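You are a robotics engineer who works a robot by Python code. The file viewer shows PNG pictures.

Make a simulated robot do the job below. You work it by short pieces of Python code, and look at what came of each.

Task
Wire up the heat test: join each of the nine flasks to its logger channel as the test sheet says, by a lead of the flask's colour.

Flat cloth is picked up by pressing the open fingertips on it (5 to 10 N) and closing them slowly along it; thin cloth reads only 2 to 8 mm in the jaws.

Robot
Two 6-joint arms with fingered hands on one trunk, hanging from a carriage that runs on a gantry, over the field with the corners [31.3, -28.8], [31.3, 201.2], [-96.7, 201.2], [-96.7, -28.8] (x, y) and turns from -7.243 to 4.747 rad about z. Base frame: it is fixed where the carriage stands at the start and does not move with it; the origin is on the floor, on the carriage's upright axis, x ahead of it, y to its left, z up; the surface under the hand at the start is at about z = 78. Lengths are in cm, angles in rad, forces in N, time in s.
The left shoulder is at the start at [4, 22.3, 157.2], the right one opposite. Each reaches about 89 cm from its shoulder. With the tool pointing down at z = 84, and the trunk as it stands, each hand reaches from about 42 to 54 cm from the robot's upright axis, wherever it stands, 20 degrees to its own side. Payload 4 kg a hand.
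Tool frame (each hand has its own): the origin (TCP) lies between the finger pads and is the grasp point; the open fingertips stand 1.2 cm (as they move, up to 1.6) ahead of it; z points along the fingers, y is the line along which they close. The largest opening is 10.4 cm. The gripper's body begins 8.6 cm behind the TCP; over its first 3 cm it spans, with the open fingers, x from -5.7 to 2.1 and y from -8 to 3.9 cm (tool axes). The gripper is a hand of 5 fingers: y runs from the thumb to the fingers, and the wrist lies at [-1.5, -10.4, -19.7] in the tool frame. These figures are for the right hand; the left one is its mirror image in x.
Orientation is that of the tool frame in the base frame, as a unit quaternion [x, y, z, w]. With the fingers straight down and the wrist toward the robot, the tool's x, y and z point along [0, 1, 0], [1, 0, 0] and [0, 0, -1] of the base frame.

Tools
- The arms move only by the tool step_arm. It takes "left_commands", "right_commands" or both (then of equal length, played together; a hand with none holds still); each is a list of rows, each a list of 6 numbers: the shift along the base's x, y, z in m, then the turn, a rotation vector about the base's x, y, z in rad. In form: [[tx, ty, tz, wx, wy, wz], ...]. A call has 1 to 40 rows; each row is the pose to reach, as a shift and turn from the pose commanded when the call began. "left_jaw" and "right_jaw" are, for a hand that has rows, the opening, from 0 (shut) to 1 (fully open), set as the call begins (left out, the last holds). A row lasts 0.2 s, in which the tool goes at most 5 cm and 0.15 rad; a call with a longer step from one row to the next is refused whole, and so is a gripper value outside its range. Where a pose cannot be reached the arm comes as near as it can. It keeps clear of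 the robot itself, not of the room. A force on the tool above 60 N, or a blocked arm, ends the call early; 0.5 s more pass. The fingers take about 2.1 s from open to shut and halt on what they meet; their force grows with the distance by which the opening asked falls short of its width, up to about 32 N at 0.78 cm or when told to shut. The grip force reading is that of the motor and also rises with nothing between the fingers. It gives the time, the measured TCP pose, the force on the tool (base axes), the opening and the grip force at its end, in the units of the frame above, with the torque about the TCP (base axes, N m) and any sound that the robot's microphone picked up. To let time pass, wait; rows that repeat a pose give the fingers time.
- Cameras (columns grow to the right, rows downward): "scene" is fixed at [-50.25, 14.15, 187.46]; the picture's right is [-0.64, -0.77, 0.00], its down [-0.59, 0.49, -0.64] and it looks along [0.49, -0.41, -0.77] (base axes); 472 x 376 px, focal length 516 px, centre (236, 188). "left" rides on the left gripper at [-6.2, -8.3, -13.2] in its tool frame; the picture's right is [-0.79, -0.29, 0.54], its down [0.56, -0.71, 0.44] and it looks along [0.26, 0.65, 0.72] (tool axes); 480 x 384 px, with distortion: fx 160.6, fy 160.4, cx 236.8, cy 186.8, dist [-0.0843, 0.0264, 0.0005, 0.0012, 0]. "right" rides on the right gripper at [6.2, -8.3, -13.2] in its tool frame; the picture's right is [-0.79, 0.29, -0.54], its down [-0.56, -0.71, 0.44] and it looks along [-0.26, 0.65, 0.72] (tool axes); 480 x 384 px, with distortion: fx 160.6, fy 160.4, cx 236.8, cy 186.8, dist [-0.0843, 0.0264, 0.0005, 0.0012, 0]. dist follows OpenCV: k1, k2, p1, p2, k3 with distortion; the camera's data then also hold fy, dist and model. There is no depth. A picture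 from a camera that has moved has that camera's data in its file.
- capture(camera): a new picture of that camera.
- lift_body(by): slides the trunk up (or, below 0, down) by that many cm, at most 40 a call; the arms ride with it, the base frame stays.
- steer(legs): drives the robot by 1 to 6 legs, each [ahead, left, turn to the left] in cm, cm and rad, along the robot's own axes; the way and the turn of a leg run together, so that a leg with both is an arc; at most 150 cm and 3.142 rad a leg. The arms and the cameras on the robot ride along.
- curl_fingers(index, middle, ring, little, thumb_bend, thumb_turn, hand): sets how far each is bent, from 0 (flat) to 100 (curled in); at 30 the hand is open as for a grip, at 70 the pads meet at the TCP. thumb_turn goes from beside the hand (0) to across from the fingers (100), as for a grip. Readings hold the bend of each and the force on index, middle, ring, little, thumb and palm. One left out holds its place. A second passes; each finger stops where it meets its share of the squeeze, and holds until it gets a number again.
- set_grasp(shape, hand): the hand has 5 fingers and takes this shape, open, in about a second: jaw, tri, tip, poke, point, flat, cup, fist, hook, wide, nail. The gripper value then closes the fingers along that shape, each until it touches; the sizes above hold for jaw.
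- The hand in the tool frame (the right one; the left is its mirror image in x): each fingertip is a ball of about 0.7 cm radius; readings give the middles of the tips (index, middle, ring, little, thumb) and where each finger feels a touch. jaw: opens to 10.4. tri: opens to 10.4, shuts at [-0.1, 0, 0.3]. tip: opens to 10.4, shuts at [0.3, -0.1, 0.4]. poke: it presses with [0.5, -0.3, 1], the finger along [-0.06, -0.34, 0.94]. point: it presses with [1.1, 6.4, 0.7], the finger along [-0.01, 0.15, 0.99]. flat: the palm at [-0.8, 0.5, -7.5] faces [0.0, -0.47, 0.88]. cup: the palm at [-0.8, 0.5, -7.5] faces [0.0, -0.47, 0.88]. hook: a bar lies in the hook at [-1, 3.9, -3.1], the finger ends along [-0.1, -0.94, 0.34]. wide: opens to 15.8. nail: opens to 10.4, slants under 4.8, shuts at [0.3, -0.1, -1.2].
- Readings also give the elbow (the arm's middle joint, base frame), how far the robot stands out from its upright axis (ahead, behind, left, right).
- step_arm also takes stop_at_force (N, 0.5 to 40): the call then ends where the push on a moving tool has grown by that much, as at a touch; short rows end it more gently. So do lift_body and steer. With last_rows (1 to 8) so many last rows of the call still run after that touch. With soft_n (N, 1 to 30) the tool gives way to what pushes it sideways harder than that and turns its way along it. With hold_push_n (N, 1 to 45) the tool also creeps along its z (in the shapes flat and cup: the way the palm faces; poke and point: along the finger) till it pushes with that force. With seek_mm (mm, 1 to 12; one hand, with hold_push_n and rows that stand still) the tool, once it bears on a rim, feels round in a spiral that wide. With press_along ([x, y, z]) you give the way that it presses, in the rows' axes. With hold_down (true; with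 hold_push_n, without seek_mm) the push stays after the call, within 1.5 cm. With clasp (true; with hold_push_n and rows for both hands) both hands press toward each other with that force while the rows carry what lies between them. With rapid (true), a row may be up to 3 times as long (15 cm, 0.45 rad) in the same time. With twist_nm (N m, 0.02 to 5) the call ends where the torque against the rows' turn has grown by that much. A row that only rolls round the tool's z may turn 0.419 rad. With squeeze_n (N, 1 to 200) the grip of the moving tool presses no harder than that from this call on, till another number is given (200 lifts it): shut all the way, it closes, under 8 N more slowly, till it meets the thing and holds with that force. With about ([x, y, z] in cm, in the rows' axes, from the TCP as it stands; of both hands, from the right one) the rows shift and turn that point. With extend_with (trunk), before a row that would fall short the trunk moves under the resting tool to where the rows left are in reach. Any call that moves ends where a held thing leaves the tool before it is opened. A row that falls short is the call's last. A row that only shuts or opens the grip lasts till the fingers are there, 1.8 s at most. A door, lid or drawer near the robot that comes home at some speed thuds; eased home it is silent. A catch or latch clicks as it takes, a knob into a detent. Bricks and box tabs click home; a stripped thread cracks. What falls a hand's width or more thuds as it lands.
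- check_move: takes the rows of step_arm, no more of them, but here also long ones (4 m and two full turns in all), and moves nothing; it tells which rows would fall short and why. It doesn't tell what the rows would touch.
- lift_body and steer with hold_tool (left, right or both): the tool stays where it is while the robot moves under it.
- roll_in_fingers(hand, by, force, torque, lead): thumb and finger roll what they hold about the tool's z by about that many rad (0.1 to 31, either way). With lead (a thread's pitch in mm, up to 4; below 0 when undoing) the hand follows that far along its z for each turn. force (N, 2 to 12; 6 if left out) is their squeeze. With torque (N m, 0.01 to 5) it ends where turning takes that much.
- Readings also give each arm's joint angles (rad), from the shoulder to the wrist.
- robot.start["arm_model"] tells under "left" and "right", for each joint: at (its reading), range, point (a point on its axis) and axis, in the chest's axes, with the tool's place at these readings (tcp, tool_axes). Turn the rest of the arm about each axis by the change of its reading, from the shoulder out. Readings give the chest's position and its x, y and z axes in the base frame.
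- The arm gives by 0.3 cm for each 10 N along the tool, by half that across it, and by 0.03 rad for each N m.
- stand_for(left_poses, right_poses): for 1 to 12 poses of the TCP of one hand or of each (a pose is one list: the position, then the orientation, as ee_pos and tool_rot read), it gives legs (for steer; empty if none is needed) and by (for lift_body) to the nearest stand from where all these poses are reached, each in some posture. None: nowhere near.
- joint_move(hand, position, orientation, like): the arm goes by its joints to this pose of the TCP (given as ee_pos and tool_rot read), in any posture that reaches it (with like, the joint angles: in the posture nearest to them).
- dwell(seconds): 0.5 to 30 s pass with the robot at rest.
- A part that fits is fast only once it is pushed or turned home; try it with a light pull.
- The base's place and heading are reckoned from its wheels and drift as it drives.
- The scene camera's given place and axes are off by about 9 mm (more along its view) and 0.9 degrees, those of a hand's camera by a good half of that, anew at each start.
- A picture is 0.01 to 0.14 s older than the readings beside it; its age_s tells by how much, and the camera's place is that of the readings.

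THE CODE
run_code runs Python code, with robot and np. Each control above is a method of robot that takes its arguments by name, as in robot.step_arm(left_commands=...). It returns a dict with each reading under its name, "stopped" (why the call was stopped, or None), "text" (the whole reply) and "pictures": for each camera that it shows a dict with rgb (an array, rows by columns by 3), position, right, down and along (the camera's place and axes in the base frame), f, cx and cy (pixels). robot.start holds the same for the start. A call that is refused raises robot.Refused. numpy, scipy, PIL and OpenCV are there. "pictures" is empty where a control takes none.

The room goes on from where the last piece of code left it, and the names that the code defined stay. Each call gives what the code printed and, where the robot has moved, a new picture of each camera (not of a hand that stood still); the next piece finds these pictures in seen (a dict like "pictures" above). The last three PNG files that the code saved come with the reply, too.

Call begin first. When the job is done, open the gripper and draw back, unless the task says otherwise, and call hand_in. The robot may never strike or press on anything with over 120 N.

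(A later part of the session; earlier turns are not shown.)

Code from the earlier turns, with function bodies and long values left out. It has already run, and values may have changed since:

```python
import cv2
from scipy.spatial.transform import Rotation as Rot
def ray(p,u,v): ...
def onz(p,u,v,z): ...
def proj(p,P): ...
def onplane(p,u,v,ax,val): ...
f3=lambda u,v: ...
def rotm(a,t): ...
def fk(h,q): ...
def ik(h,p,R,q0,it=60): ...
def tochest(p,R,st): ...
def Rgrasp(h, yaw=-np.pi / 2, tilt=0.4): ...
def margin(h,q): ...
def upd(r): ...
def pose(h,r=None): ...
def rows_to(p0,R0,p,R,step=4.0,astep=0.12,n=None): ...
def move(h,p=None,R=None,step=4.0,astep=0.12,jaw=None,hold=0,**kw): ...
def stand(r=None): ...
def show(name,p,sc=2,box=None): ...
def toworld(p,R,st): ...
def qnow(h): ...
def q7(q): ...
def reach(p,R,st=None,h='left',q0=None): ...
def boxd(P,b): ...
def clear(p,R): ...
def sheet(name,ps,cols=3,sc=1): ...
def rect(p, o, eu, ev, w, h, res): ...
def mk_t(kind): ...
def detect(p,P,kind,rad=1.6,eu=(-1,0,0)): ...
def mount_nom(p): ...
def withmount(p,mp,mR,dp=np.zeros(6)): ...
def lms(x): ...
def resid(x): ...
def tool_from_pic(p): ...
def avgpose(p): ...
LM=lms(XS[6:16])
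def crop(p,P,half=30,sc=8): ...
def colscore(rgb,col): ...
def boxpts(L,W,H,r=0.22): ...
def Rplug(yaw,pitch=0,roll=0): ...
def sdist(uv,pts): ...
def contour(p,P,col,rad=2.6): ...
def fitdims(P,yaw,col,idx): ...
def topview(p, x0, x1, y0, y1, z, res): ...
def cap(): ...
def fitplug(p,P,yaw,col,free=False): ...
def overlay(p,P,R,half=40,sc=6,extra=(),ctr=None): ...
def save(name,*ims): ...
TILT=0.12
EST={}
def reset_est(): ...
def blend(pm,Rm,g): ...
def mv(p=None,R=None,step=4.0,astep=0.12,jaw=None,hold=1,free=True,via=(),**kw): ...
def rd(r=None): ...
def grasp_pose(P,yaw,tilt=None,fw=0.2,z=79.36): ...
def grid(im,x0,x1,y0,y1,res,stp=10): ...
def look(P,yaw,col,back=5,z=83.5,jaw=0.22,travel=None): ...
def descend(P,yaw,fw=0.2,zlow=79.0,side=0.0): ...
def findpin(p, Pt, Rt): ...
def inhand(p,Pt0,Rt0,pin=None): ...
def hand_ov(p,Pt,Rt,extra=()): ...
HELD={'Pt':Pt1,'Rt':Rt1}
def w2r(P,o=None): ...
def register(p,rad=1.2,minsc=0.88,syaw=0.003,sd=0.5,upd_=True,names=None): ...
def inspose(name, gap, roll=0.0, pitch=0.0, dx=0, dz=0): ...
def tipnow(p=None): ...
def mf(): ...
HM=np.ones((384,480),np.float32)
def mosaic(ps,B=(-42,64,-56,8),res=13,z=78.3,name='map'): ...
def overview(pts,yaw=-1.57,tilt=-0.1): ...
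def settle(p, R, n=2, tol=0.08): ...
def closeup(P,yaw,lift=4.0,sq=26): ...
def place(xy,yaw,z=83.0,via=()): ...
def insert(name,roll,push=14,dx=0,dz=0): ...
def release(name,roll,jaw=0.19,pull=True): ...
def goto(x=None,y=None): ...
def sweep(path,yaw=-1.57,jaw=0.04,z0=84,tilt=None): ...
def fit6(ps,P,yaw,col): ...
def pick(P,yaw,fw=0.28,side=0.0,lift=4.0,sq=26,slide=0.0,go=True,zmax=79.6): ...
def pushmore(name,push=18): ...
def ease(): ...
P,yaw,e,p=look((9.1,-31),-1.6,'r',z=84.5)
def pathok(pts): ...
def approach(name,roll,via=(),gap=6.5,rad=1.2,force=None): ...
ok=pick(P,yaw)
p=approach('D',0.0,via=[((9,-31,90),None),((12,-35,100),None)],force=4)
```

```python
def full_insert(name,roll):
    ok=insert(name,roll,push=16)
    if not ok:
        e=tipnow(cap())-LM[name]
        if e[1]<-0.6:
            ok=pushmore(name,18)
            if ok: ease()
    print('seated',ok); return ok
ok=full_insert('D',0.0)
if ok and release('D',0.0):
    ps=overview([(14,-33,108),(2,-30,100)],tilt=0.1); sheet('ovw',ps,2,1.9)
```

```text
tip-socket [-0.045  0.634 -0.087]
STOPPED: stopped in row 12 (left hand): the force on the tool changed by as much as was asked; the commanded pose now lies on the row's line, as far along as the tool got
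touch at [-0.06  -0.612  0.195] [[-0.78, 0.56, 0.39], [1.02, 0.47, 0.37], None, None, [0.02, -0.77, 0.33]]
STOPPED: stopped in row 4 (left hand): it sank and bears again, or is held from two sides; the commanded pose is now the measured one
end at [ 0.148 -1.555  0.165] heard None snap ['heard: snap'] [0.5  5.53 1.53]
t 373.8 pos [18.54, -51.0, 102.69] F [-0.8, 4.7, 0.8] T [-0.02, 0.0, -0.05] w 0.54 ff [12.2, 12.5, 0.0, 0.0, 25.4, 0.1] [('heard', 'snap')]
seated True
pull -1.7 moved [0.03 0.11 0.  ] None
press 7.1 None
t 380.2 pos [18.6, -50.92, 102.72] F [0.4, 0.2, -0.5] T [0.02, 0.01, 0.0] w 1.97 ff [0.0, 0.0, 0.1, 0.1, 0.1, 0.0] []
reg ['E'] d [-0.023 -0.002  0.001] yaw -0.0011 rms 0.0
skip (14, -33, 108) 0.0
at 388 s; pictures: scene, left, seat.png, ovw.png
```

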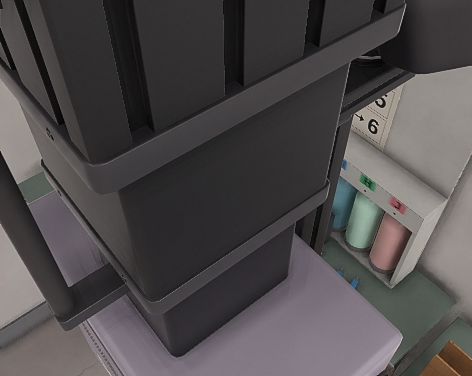

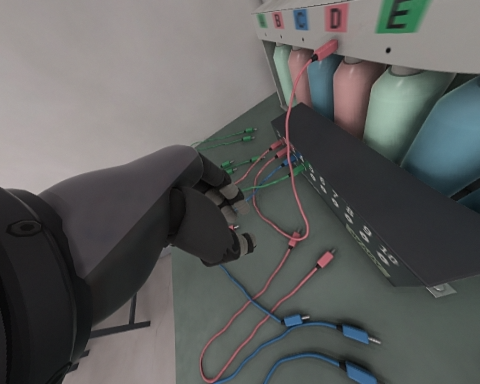

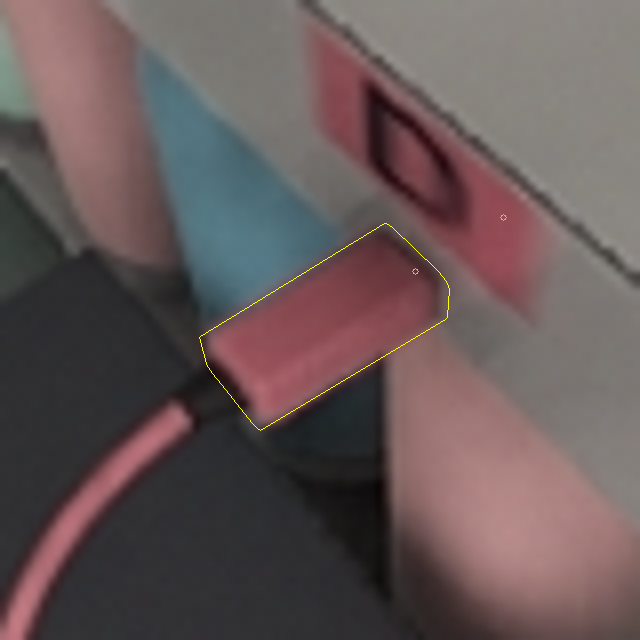

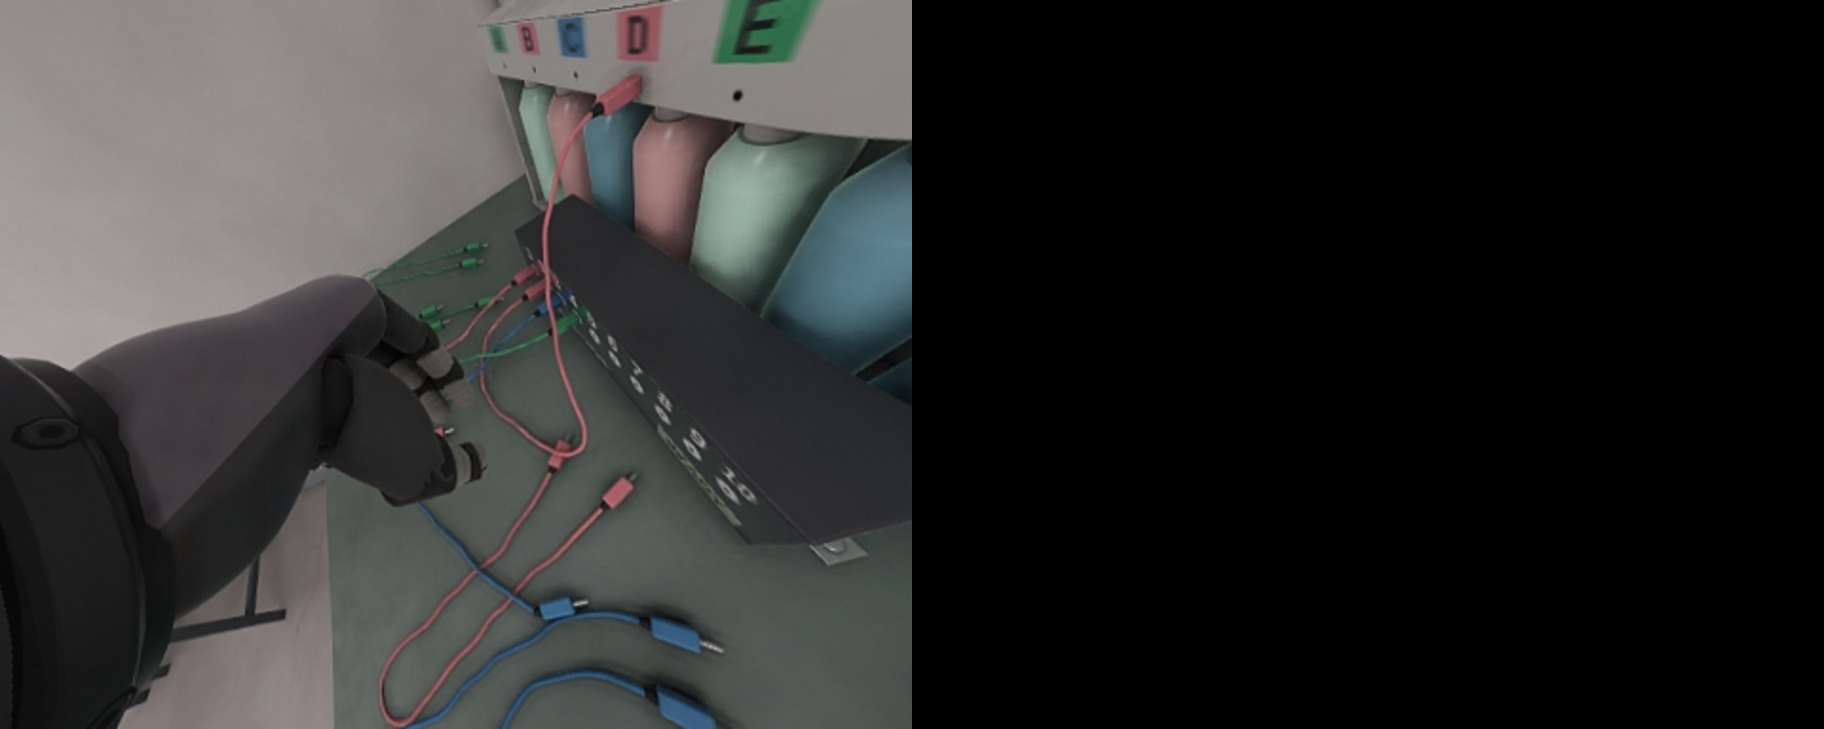

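```python
import matplotlib
matplotlib.use('Agg')
import matplotlib.pyplot as plt
def cmask(rgb,col):
    a=rgb.astype(np.float32)+4; R_,G_,B_=a[...,0],a[...,1],a[...,2]
    m={'r':(R_/G_>1.3)&(R_/B_>1.2),'b':(B_/R_>1.4)&(B_/G_>1.12),'g':(G_/R_>1.38)&(G_/B_>1.18)}[col]
    return cv2.dilate(m.astype(np.uint8),np.ones((2,2),np.uint8))
def carve(ps,B=(-12,35,-52,-5,78.3,104),stp=0.3,minv=3,name='carve',cols='rgb',miss=0):
    X,Y,Z=np.meshgrid(np.arange(B[0],B[1],stp),np.arange(B[2],B[3],stp),np.arange(B[4],B[5],stp),indexing='ij')
    V=np.stack([X.ravel(),Y.ravel(),Z.ravel()],1).astype(np.float32)
    V=V[~((V[:,1]<-42.8)&(V[:,2]<88.9)&(V[:,0]>-8.5)&(V[:,0]<29.5))]
    hit={c:np.zeros(len(V),np.int8) for c in cols}; vis=np.zeros(len(V),np.int8)
    for p in ps:
        uv=proj(p,V); D=V-p['position']; ok=(D@p['along']>0.42*np.linalg.norm(D,axis=1))&(uv[:,0]>0)&(uv[:,0]<479)&(uv[:,1]>0)&(uv[:,1]<383)
        u=np.clip(np.round(uv[:,0]),0,479).astype(int); v=np.clip(np.round(uv[:,1]),0,383).astype(int); ok&=HM[v,u]>0.5; vis+=ok
        for c in cols: hit[c]+=ok&(cmask(p['rgb'],c)[v,u]>0)
    fig,ax=plt.subplots(1,2,figsize=(18,8.5),width_ratios=[1.5,1]); out={}
    for c in cols:
        Q=V[(hit[c]>=minv)&(hit[c]>=vis-miss)]; out[c]=Q; Q=Q[np.argsort(Q[:,2])]
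        ax[0].scatter(Q[:,0],Q[:,1],c=Q[:,2],cmap={'r':'Reds','g':'Greens','b':'Blues'}[c],vmin=70,vmax=100,s=5); ax[1].scatter(Q[:,1],Q[:,2],c=c,s=2)
    ax[0].set_xlim(B[1],B[0]); ax[0].set_ylim(B[3],B[2]); ax[1].set_xlim(B[2],B[3])
    for a in ax: a.set_aspect('equal'); a.grid()
    plt.tight_layout(); plt.savefig(name+'.png',dpi=90); plt.close(); return out
ps=[cap()]
for P_,yw,tl in (((0,-22,92),-1.9,0.3),((14,-18,92),-2.0,0.4),((24,-22,94),-2.2,0.3),((10,-16,87),-1.6,0.2)):
    R=Rgrasp('left',yw,tl); m=pathok([(P_,R)]); print(P_,m)
    if m>0.08: mv(P_,R,hold=2); ps.append(cap())
o=carve(ps,B=(-12,35,-50,-8,78.3,103)); sheet('ovw',ps,3,1.3)
```

```text
Traceback (most recent call last):
  File "code56", line 2, in <module>
    import matplotlib
ModuleNotFoundError: No module named 'matplotlib'
at 388 s; pictures: none, as the robot has not moved
```

```python
def cmask(rgb,col):
    a=rgb.astype(np.float32)+4; R_,G_,B_=a[...,0],a[...,1],a[...,2]
    m={'r':(R_/G_>1.3)&(R_/B_>1.2),'b':(B_/R_>1.4)&(B_/G_>1.12),'g':(G_/R_>1.38)&(G_/B_>1.18)}[col]
    return cv2.dilate(m.astype(np.uint8),np.ones((2,2),np.uint8))
def carve(ps,B=(-12,35,-52,-5,78.3,104),stp=0.3,minv=3,name='carve',cols='rgb',miss=0,res=20):
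    X,Y,Z=np.meshgrid(np.arange(B[0],B[1],stp),np.arange(B[2],B[3],stp),np.arange(B[4],B[5],stp),indexing='ij')
    V=np.stack([X.ravel(),Y.ravel(),Z.ravel()],1).astype(np.float32)
    V=V[~((V[:,1]<-42.8)&(V[:,2]<88.9)&(V[:,0]>-8.5)&(V[:,0]<29.5))]
    hit={c:np.zeros(len(V),np.int8) for c in cols}; vis=np.zeros(len(V),np.int8)
    for p in ps:
        uv=proj(p,V); D=V-p['position']; ok=(D@p['along']>0.42*np.linalg.norm(D,axis=1))&(uv[:,0]>0)&(uv[:,0]<479)&(uv[:,1]>0)&(uv[:,1]<383)
        u=np.clip(np.nan_to_num(np.round(uv[:,0])),0,479).astype(int); v=np.clip(np.nan_to_num(np.round(uv[:,1])),0,383).astype(int); ok&=HM[v,u]>0.5; vis+=ok
        for c in cols: hit[c]+=ok&(cmask(p['rgb'],c)[v,u]>0)
    H=int((B[3]-B[2])*res); top=np.full((H,int((B[1]-B[0])*res),3),30,np.uint8); side=np.full((H,int((B[5]-78)*res),3),45,np.uint8); out={}
    al=[]
    for c in cols:
        Q=V[(hit[c]>=minv)&(hit[c]>=vis-miss)]; out[c]=Q; al+=[(q[2],c,q) for q in Q]
    al.sort(key=lambda t:t[0])
    for z,c,q in al:
        t=min(1,(z-78.3)/22); base=np.array({'r':(220,30,30),'g':(20,170,40),'b':(30,70,255)}[c]); col=tuple(int(v) for v in base*(1-t)+255*t*0.95)
        cv2.circle(top,(int((B[1]-q[0])*res),int((q[1]-B[2])*res)),2,col,-1); cv2.circle(side,(int((z-78)*res),int((q[1]-B[2])*res)),2,col,-1)
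    top=grid(top,*B[:4],res,5)
    for z in range(80,int(B[5]),5): side[::5,int((z-78)*res)]=(255,255,0); cv2.putText(side,str(z),(int((z-78)*res)+2,12),0,0.45,(255,255,0),1)
    save(name,top,side); return out
def views(lst):
    ps=[]
    for P_,yw,tl in lst:
        R=Rgrasp('left',yw,tl); m=pathok([(P_,R)])
        if m>0.08: mv(P_,R,hold=2); ps.append(cap())
        else: print('skip',P_,m)
    return ps
ps=[cap()]+views((((0,-22,92),-1.9,0.3),((14,-18,92),-2.0,0.4),((24,-22,94),-2.2,0.3),((10,-16,87),-1.6,0.2)))
o=carve(ps,B=(-12,35,-50,-8,78.3,103)); sheet('ovw',ps,3,1.3)
```

```text
skip (14, -18, 92) 0.06
skip (24, -22, 94) -1
at 391 s; pictures: scene, left, carve.png, ovw.png
```

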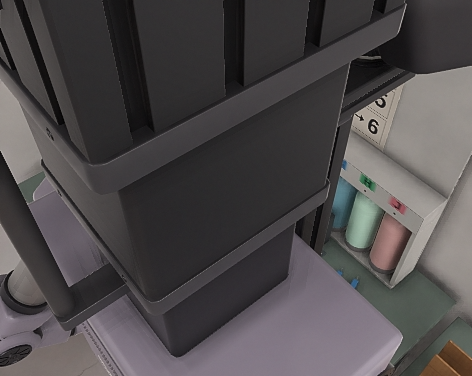

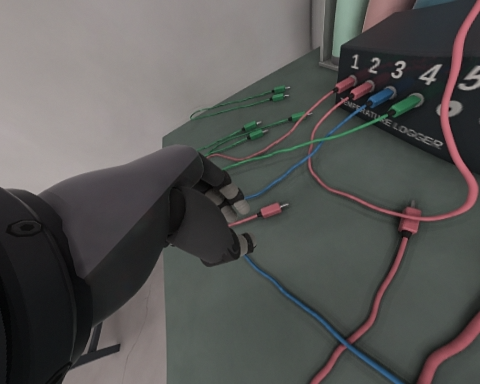

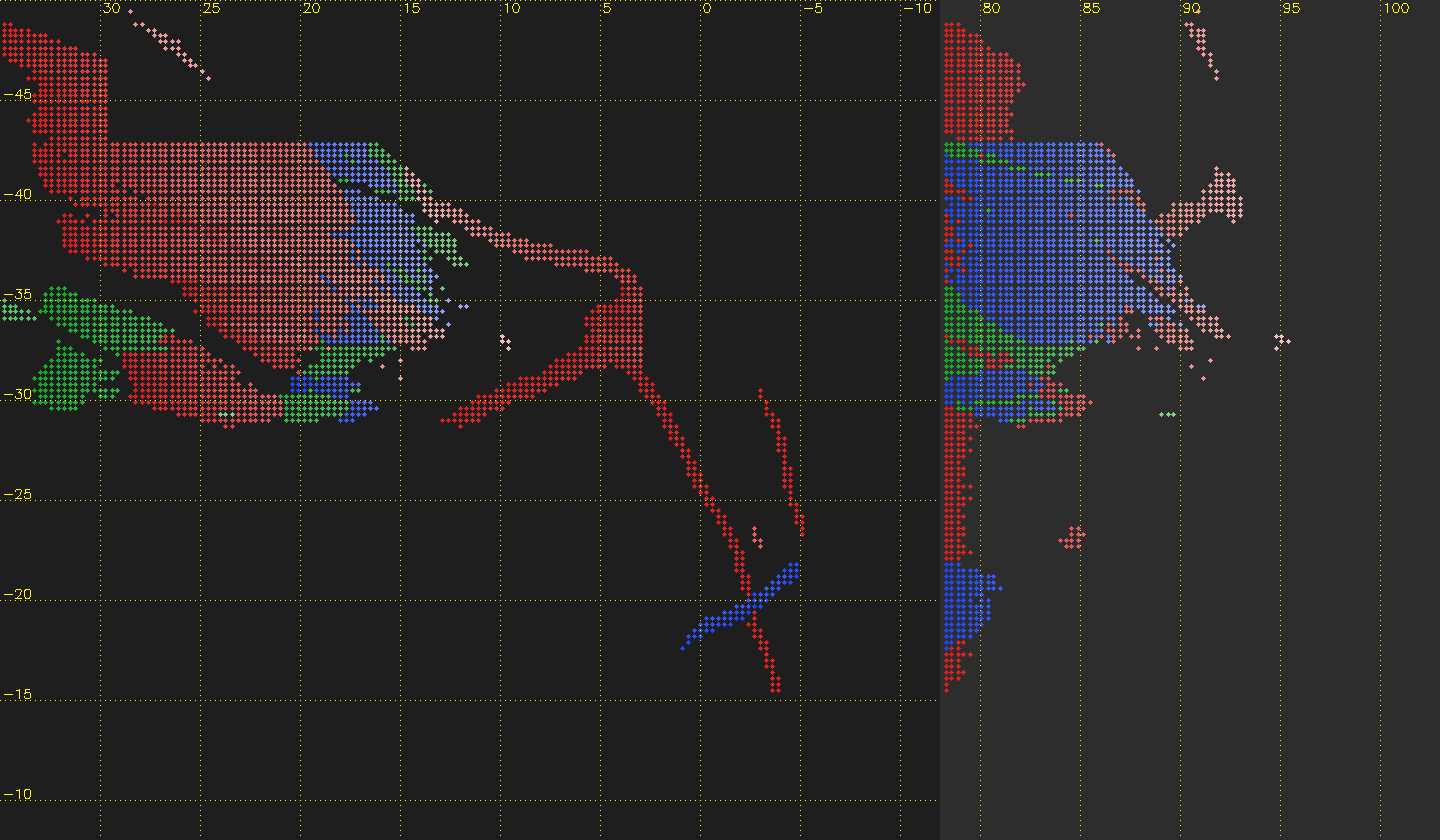

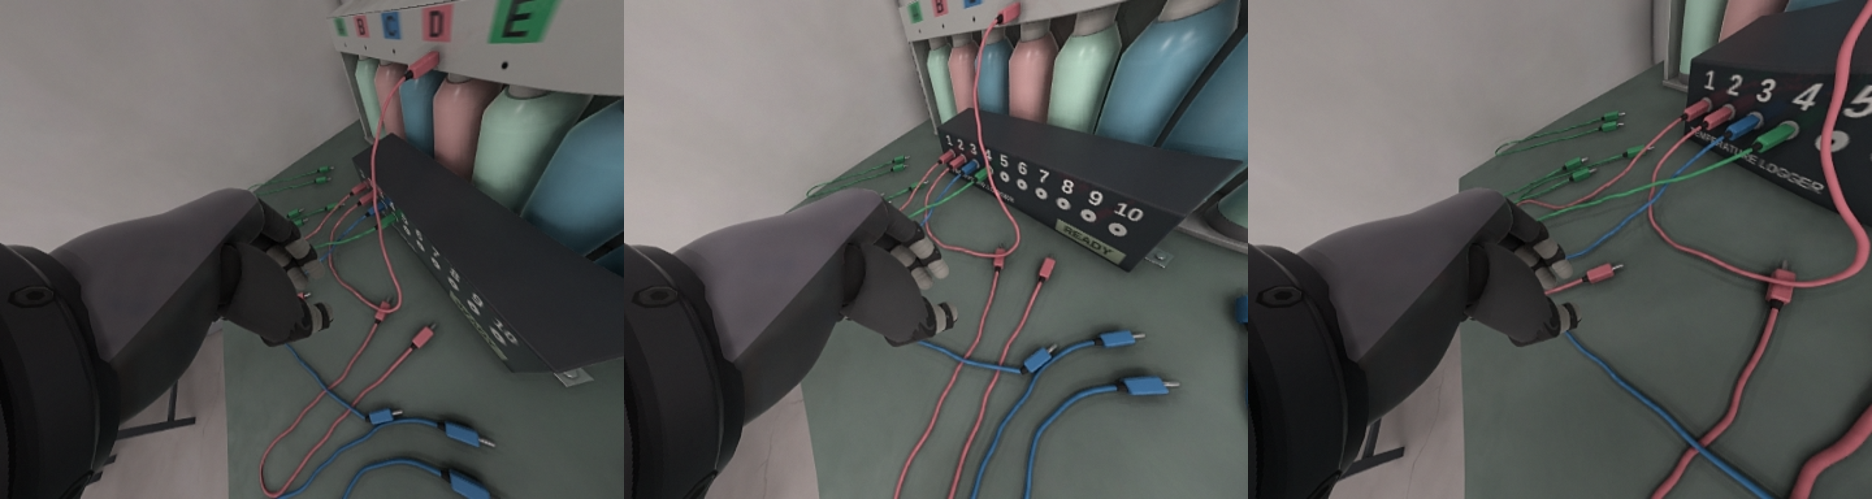

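```python
mv((11,-24,94),Rgrasp('left',-1.57,TILT),jaw=0.04)
mv((11,-32.5,94))
sweep([(11,-32.6),(10.5,-27),(9.5,-18.5)],z0=88)
p0=cap()
mv(EST['p']+[0,0,6],step=1.0,stop_at_force=3); rd()
ps=[p0,cap()]+views((((0,-22,92),-1.9,0.3),)); sheet('ovw',ps,3,1.3)
```

```text
STOPPED: stopped in row 8 (left hand): the force on the tool changed by as much as was asked; the commanded pose now lies on the row's line, as far along as the tool got
down 79.37049250088336 [None, [1.44, 0.61, 1.13], None, None, None]
STOPPED: stopped in row 21 (left hand): the force on the tool changed by as much as was asked; the commanded pose now lies on the row's line, as far along as the tool got
t 405.1 pos [10.24, -24.25, 79.4] F [0.1, -2.7, 0.7] T [-0.03, -0.02, -0.07] w 0.53 ff [0.0, 0.0, 0.0, 0.0, 0.0, 0.1] []
t 409.2 pos [10.07, -23.95, 89.78] F [-1.0, 0.8, -0.1] T [-0.01, 0.0, -0.01] w 0.45 ff [0.1, 0.0, 0.0, 0.1, 0.0, 0.0] []
at 411 s; pictures: scene, left, ovw.png
```

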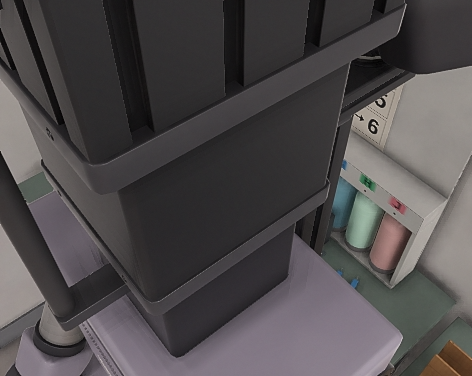

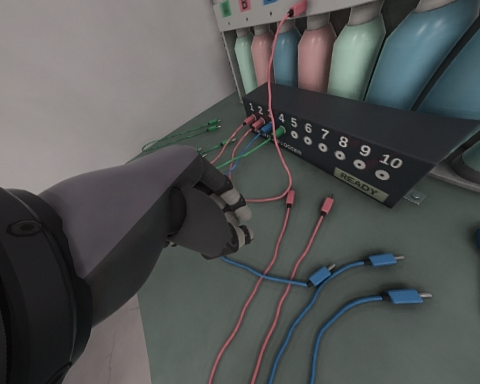

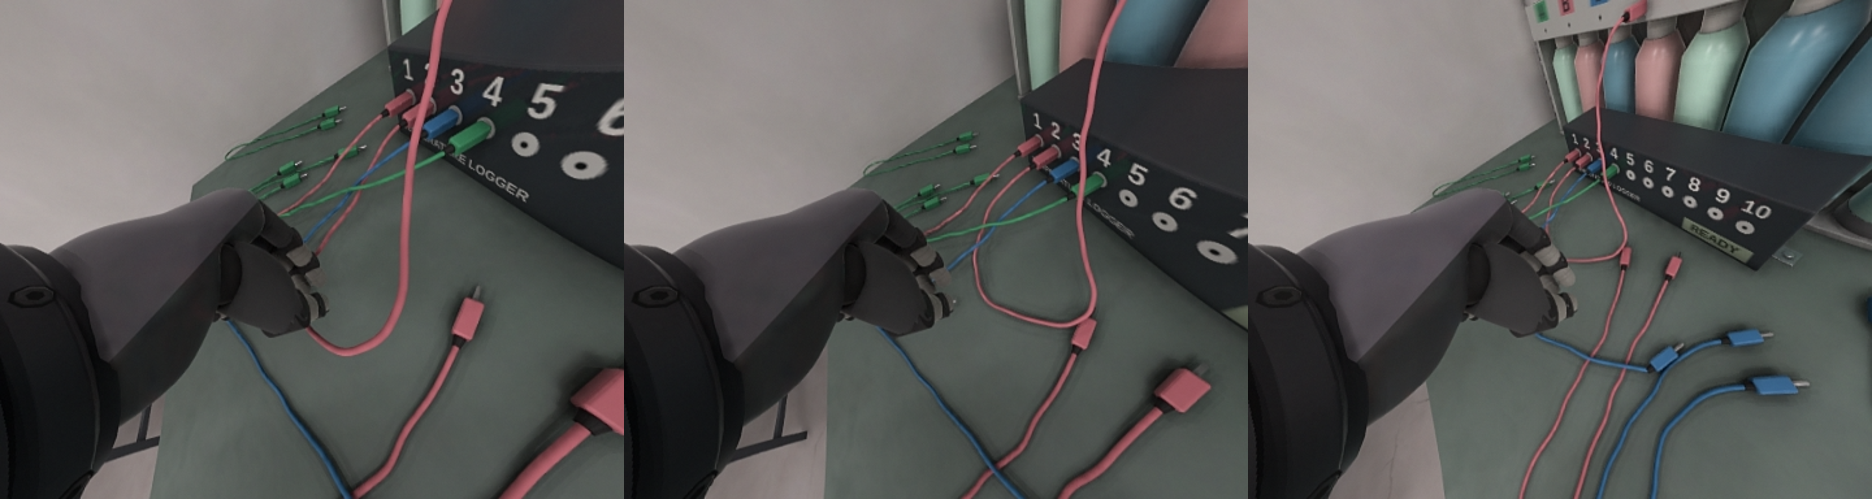

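```python
mv((8,-22,94),Rgrasp('left',-1.57,TILT),jaw=0.22)
goto(x=-52,y=12)
mv((-6,-24,93),Rgrasp('left',-1.9,0.3),hold=2); p=cap(); register(p,rad=1.5,syaw=0.01,sd=1)
ps=views((((-12,-22,90),-1.57,0.1),((-14,-8,88),-1.57,0.1),((-4,-3,87),-1.57,0.1),((8,-4,88),-1.57,0.1),((3,-16,89),-1.57,0.1)))
mosaic(ps,B=(-35,28,-52,6),res=19)
```

```text
stand (-52.02, 11.97, -1.588, 142.2)
reg ['5', '6', '7', '8', '9', '10', 'B', 'C', 'E', 'F'] d [ 0.085 -0.039 -0.004] yaw -0.0008 rms 0.05
at 423 s; pictures: scene, right, left, map.png
```

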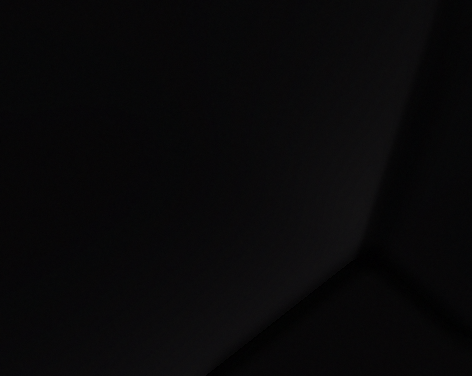

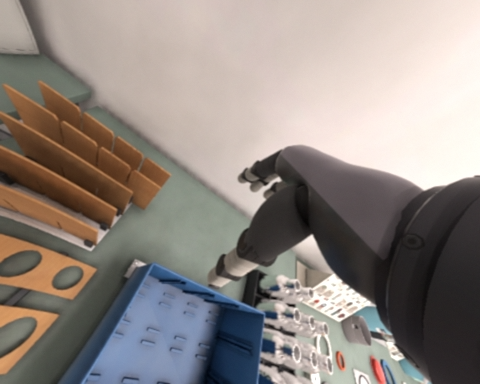

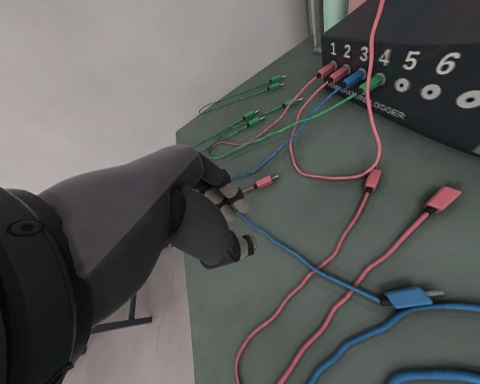

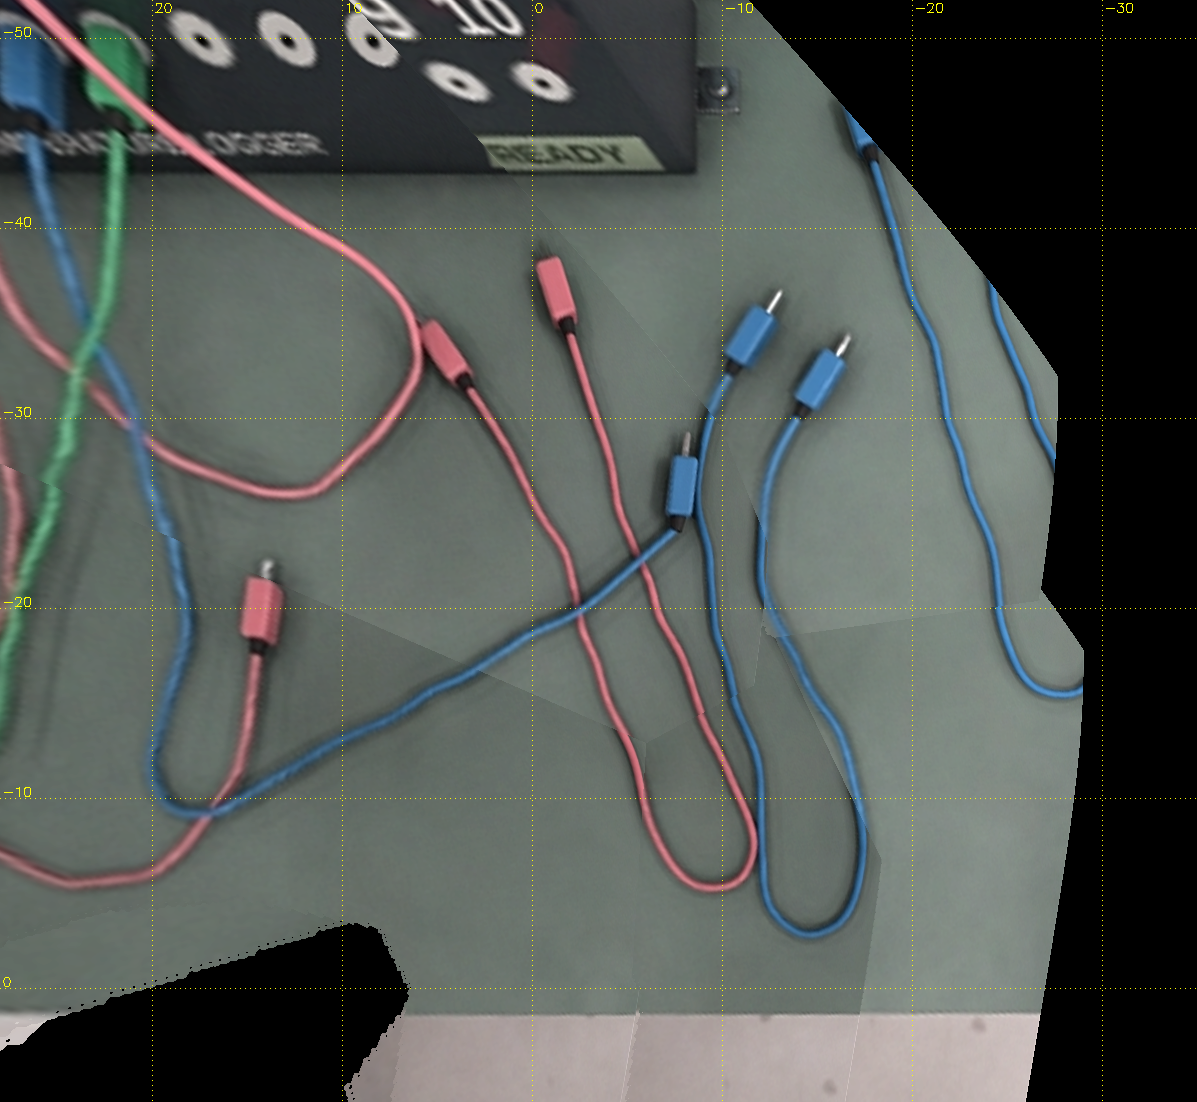

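```python
mv((-4,-22,92),Rgrasp('left',-1.8,TILT))
goto(x=-48,y=3)
P,yaw,e,p=look((-11.7,-34.3),-2.15,'b',travel=90)
ok=pick(P,yaw); print(ok)
```

```text
stand (-47.94, 2.92, -1.585, 142.23)
plug [-11.618 -34.145  78.7  ] -2.145 (0.21, 0.86)
STOPPED: stopped in row 10 (left hand): the force on the tool changed by as much as was asked; the commanded pose now lies on the row's line, as far along as the tool got
down at [-11.488 -33.905  79.316] err [-0.003 -0.081  0.044] [None, [1.43, 1.6, 1.09], None, None, None]
  adj [-11.61, -33.89, 79.32] [-0.64 -0.59  3.11] [None, [1.34, 1.61, 1.24], None, None, None]
t 436.3 pos [-11.48, -33.99, 83.15] F [0.9, 1.1, -0.3] T [0.02, 0.0, 0.03] w 0.67 ff [12.8, 11.0, 0.1, 0.1, 23.7, 0.0] []
[[-0.58, 0.99, 0.33], [1.0, 1.08, 0.44], [2.68, -0.55, -6.59], [4.26, -0.79, -7.02], [0.09, -1.23, 0.17]] [[-0.53, 0.6, 0.36], [0.98, 0.59, 0.27], None, None, [0.06, -0.7, 0.14]]
inhand d [-0.018 -0.091  0.069 -0.008  0.02 ] res [ 0.1  0.1  0.3  0.7  1.3 -0.1 -0.1  0.7  0.6] pin ref 35 tip [-3.22  -0.076  0.941]
True
at 436 s; pictures: scene, right, left, ov.png, held.png
```

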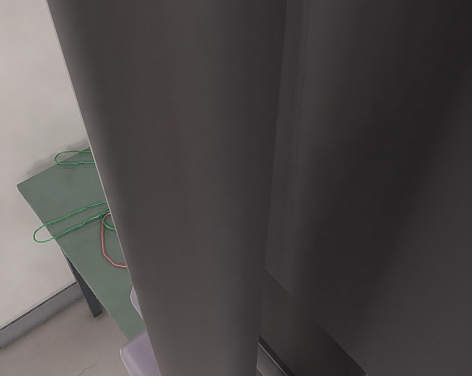

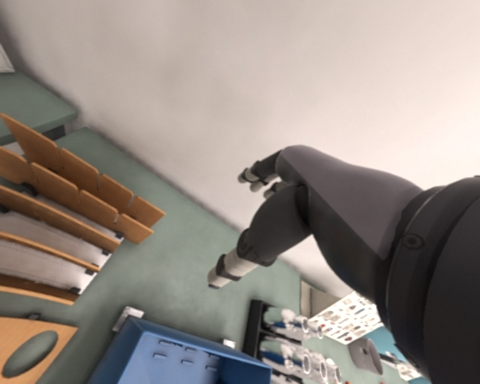

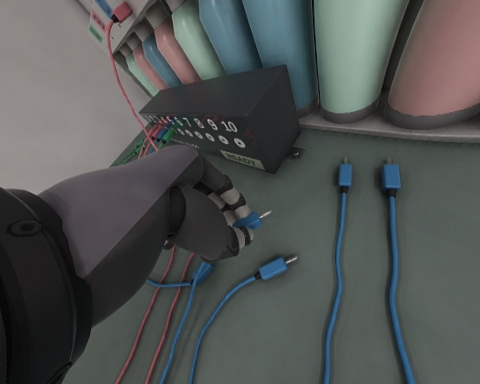

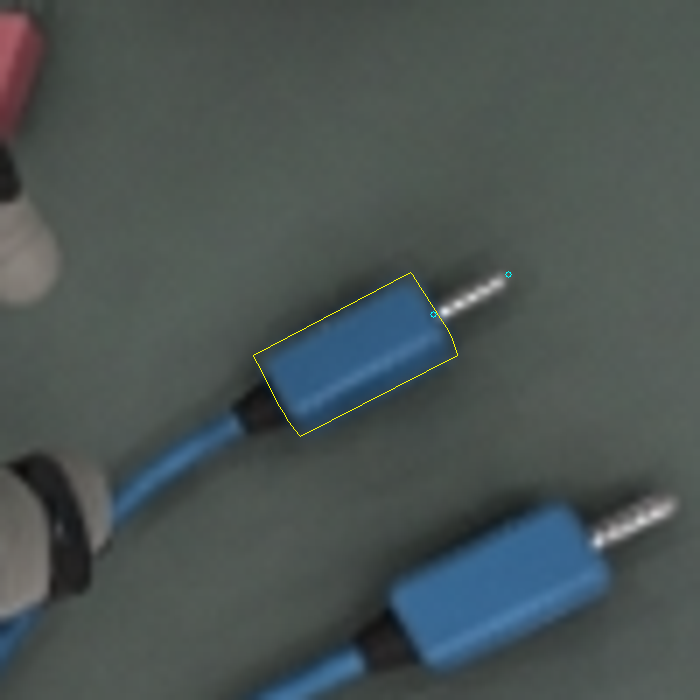

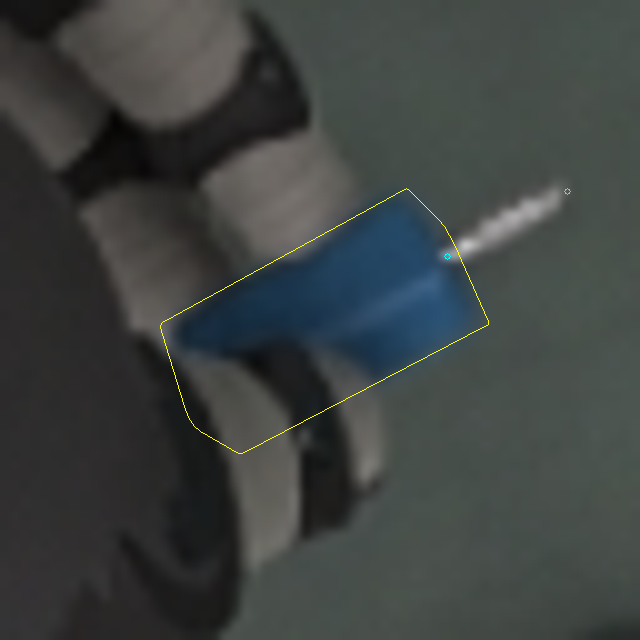

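```python
def side_approach(name,roll,x_from,gap=1.2,via=()):
    dx0=x_from-LM[name][0]
    pp,Rp=inspose(name,6.5,roll,dx=dx0); pts=list(via)+[(pp,Rp),inspose(name,gap,roll,dx=dx0),inspose(name,gap,roll),inspose(name,-1.4,roll)]
    m=pathok(pts); print('margin',m); assert m>0.1
    mv(pp,Rp,step=2.5,hold=3,via=via); p=cap(); register(p)
    r=mv(*inspose(name,gap,roll,dx=dx0),step=1.5,hold=0)
    r=mv(*inspose(name,gap,roll),step=0.6,hold=0,stop_at_force=3.5); rd(); print(r.get('left_touch'))
    p2=cap(); sheet('ovw',[p,p2],2,1.9); return p2
p=side_approach('5',0.3,-2.5,via=[((-9,-33,87),None)])
```

```text
margin 0.49
reg ['6', '7', '8', '9', '10'] d [-0.038  0.061  0.057] yaw -0.0011 rms 0.03
t 446.2 pos [11.9, -38.16, 84.95] F [-0.3, 0.1, -0.5] T [-0.02, -0.01, -0.03] w 0.63 ff [13.6, 12.3, 0.1, 0.1, 25.8, 0.0] []
[[-0.65, 0.55, 0.42], [1.01, 0.61, 0.27], None, None, [0.13, -0.69, 0.28]]
at 446 s; pictures: scene, left, ovw.png
```

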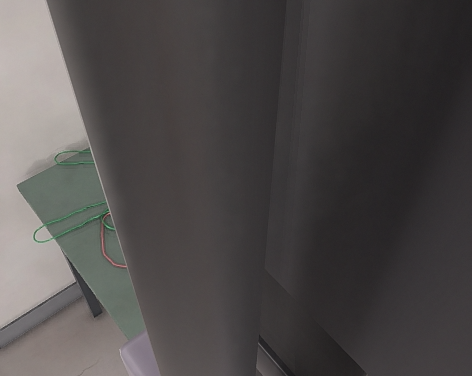

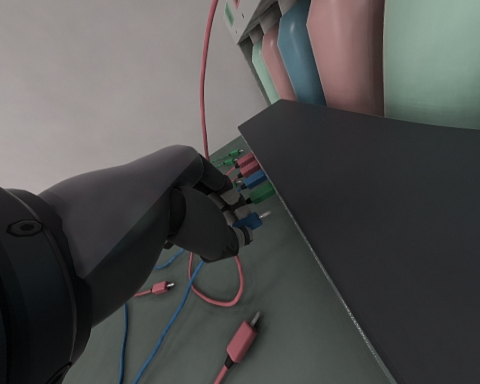

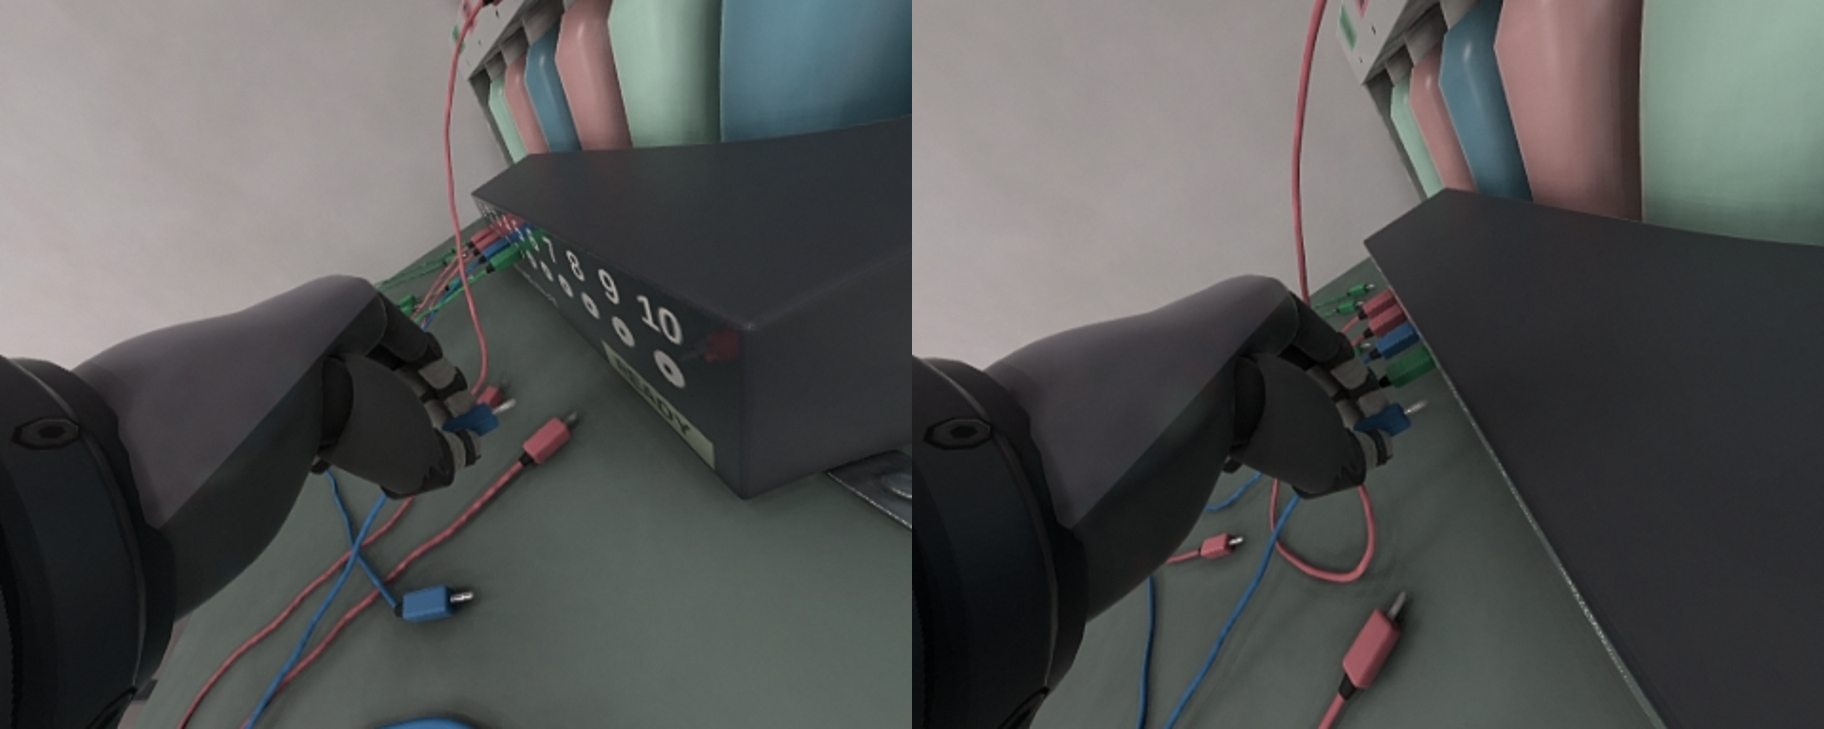

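```python
ok=full_insert('5',0.3)
if ok and release('5',0.3):
    ps=[cap()]+views((((2,-27,93),-1.57,0.1),)); sheet('ovw',ps,2,1.9)
```

```text
tip-socket [ 0.056  0.542 -0.007]
STOPPED: stopped in row 9 (left hand): the force on the tool changed by as much as was asked; the commanded pose now lies on the row's line, as far along as the tool got
touch at [ 0.023 -0.282 -0.154] [[-0.61, 0.58, 0.32], [1.0, 0.61, 0.22], None, None, [0.14, -0.64, 0.3]]
STOPPED: stopped in row 4 (left hand): it sank and bears again, or is held from two sides; the commanded pose is now the measured one
end at [ 0.181 -1.232 -0.11 ] heard None None [] [-0.09  6.18  1.53]
t 453.8 pos [12.05, -40.74, 84.77] F [-1.6, 6.0, 1.7] T [-0.01, 0.02, 0.01] w 0.59 ff [12.9, 12.9, 0.0, 0.0, 26.7, 0.0] []
end at [ 0.282 -1.833 -0.222] snap [-1.68 13.5   4.04] [[-0.63, 0.47, 0.34], [0.93, 0.66, 0.39], None, None, [0.5, -0.7, 0.15]]
t 456.1 pos [12.22, -41.24, 84.76] F [-0.7, 14.6, 4.7] T [0.0, 0.01, 0.08] w 0.59 ff [13.2, 13.3, 0.1, 0.1, 27.6, 0.1] [('heard', 'snap')]
eased [0.78 9.63 1.25]
seated True
  off by [-0.16 -0.44  0.07] 0.008
  off by [-0.2  -0.62  0.11] 0.009
  off by [-0.2  -0.69  0.12] 0.009
  off by [-0.18 -0.74  0.12] 0.009
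pull -2.2 moved [-0.18  0.08  0.12] None
press 8.9 None
t 465.6 pos [12.08, -41.29, 84.9] F [0.6, 0.5, 0.5] T [-0.01, 0.0, 0.0] w 1.9 ff [0.1, 0.0, 0.1, 0.0, 0.1, 0.1] []
reg ['6', '7', 'B'] d [-0.01   0.005  0.014] yaw 0.0 rms 0.04
at 472 s; pictures: scene, left, seat.png, ovw.png
```

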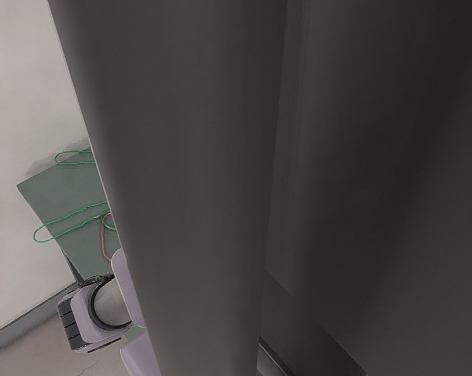

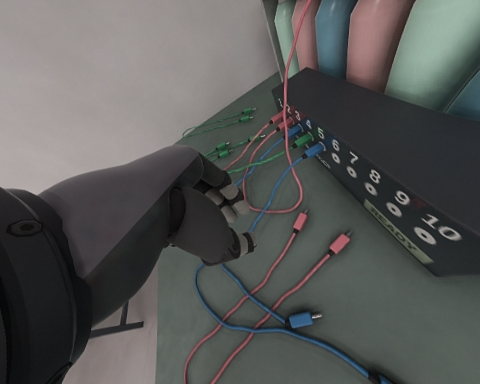

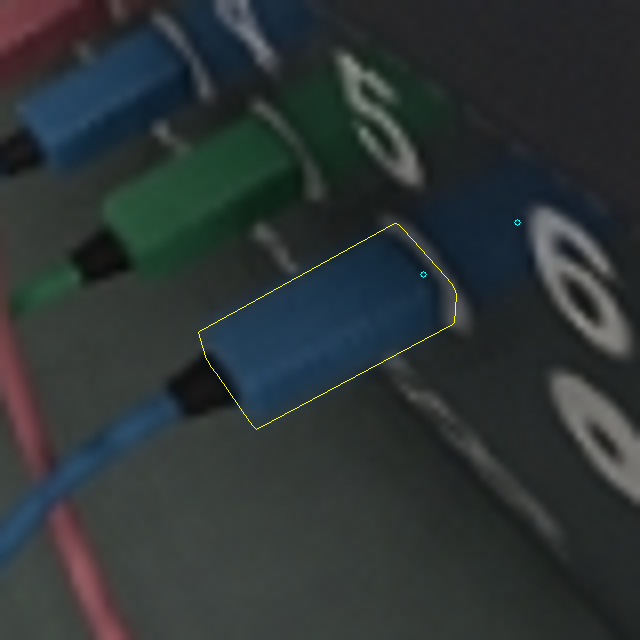

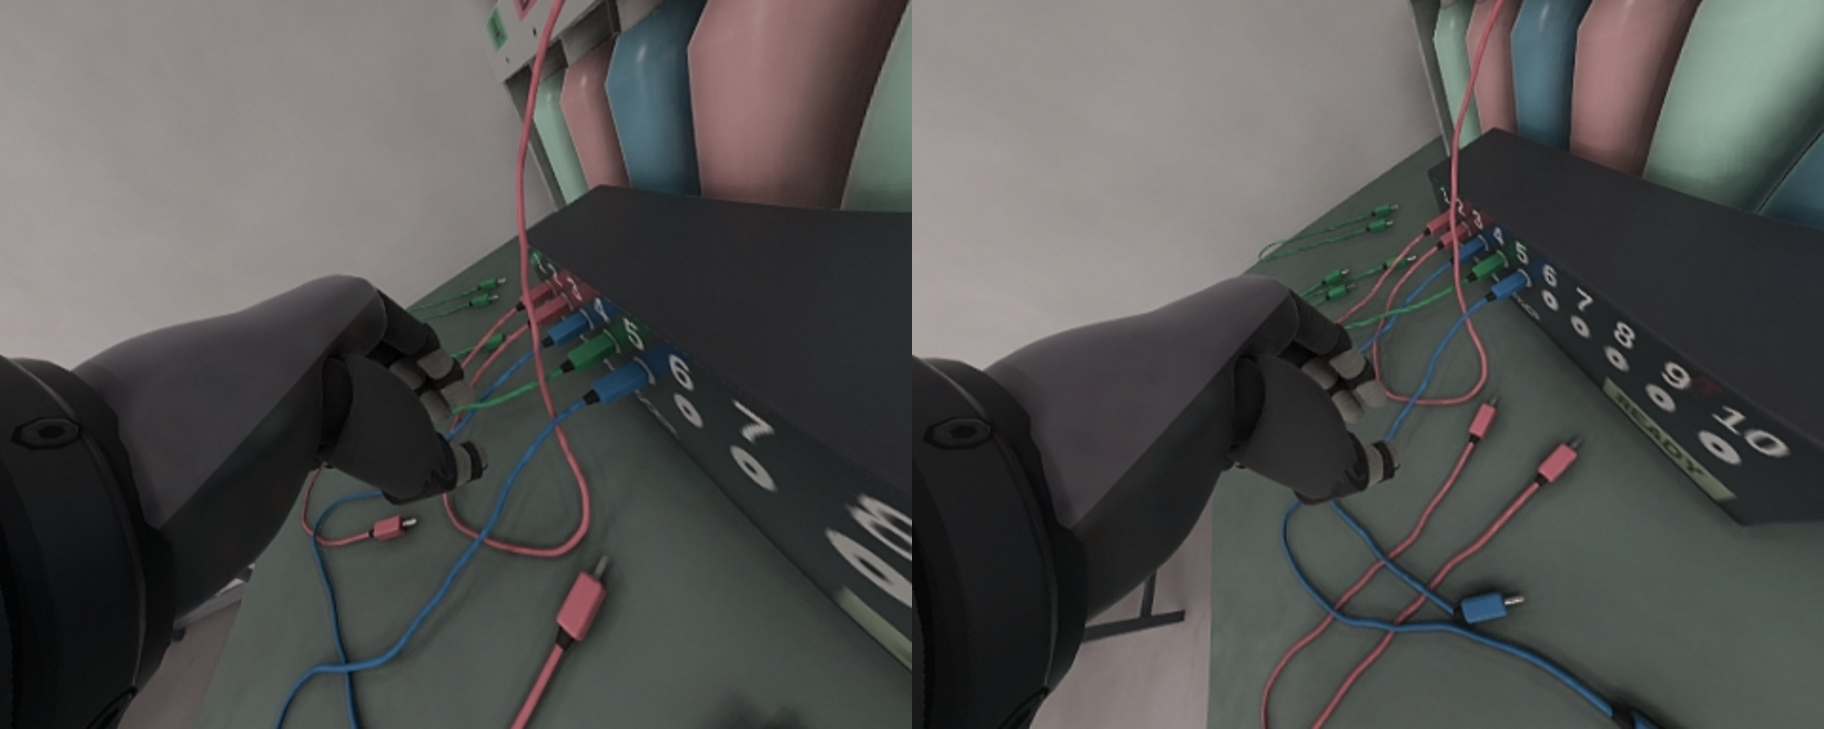

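```python
pa=cap()
P,yaw,e,p=look((4.5,-33.4),-0.98,'r',z=84.5); mosaic([p],B=(-20,20,-45,-15),res=25)
o=carve([pa,p,ps[0]],B=(-5,20,-44,-22,78.3,90),stp=0.2,cols='r',res=30)
```

```text
plug [  4.448 -32.966  78.7  ] -0.971 (0.18, 0.91)
at 474 s; pictures: scene, left, ov.png, map.png, carve.png
```

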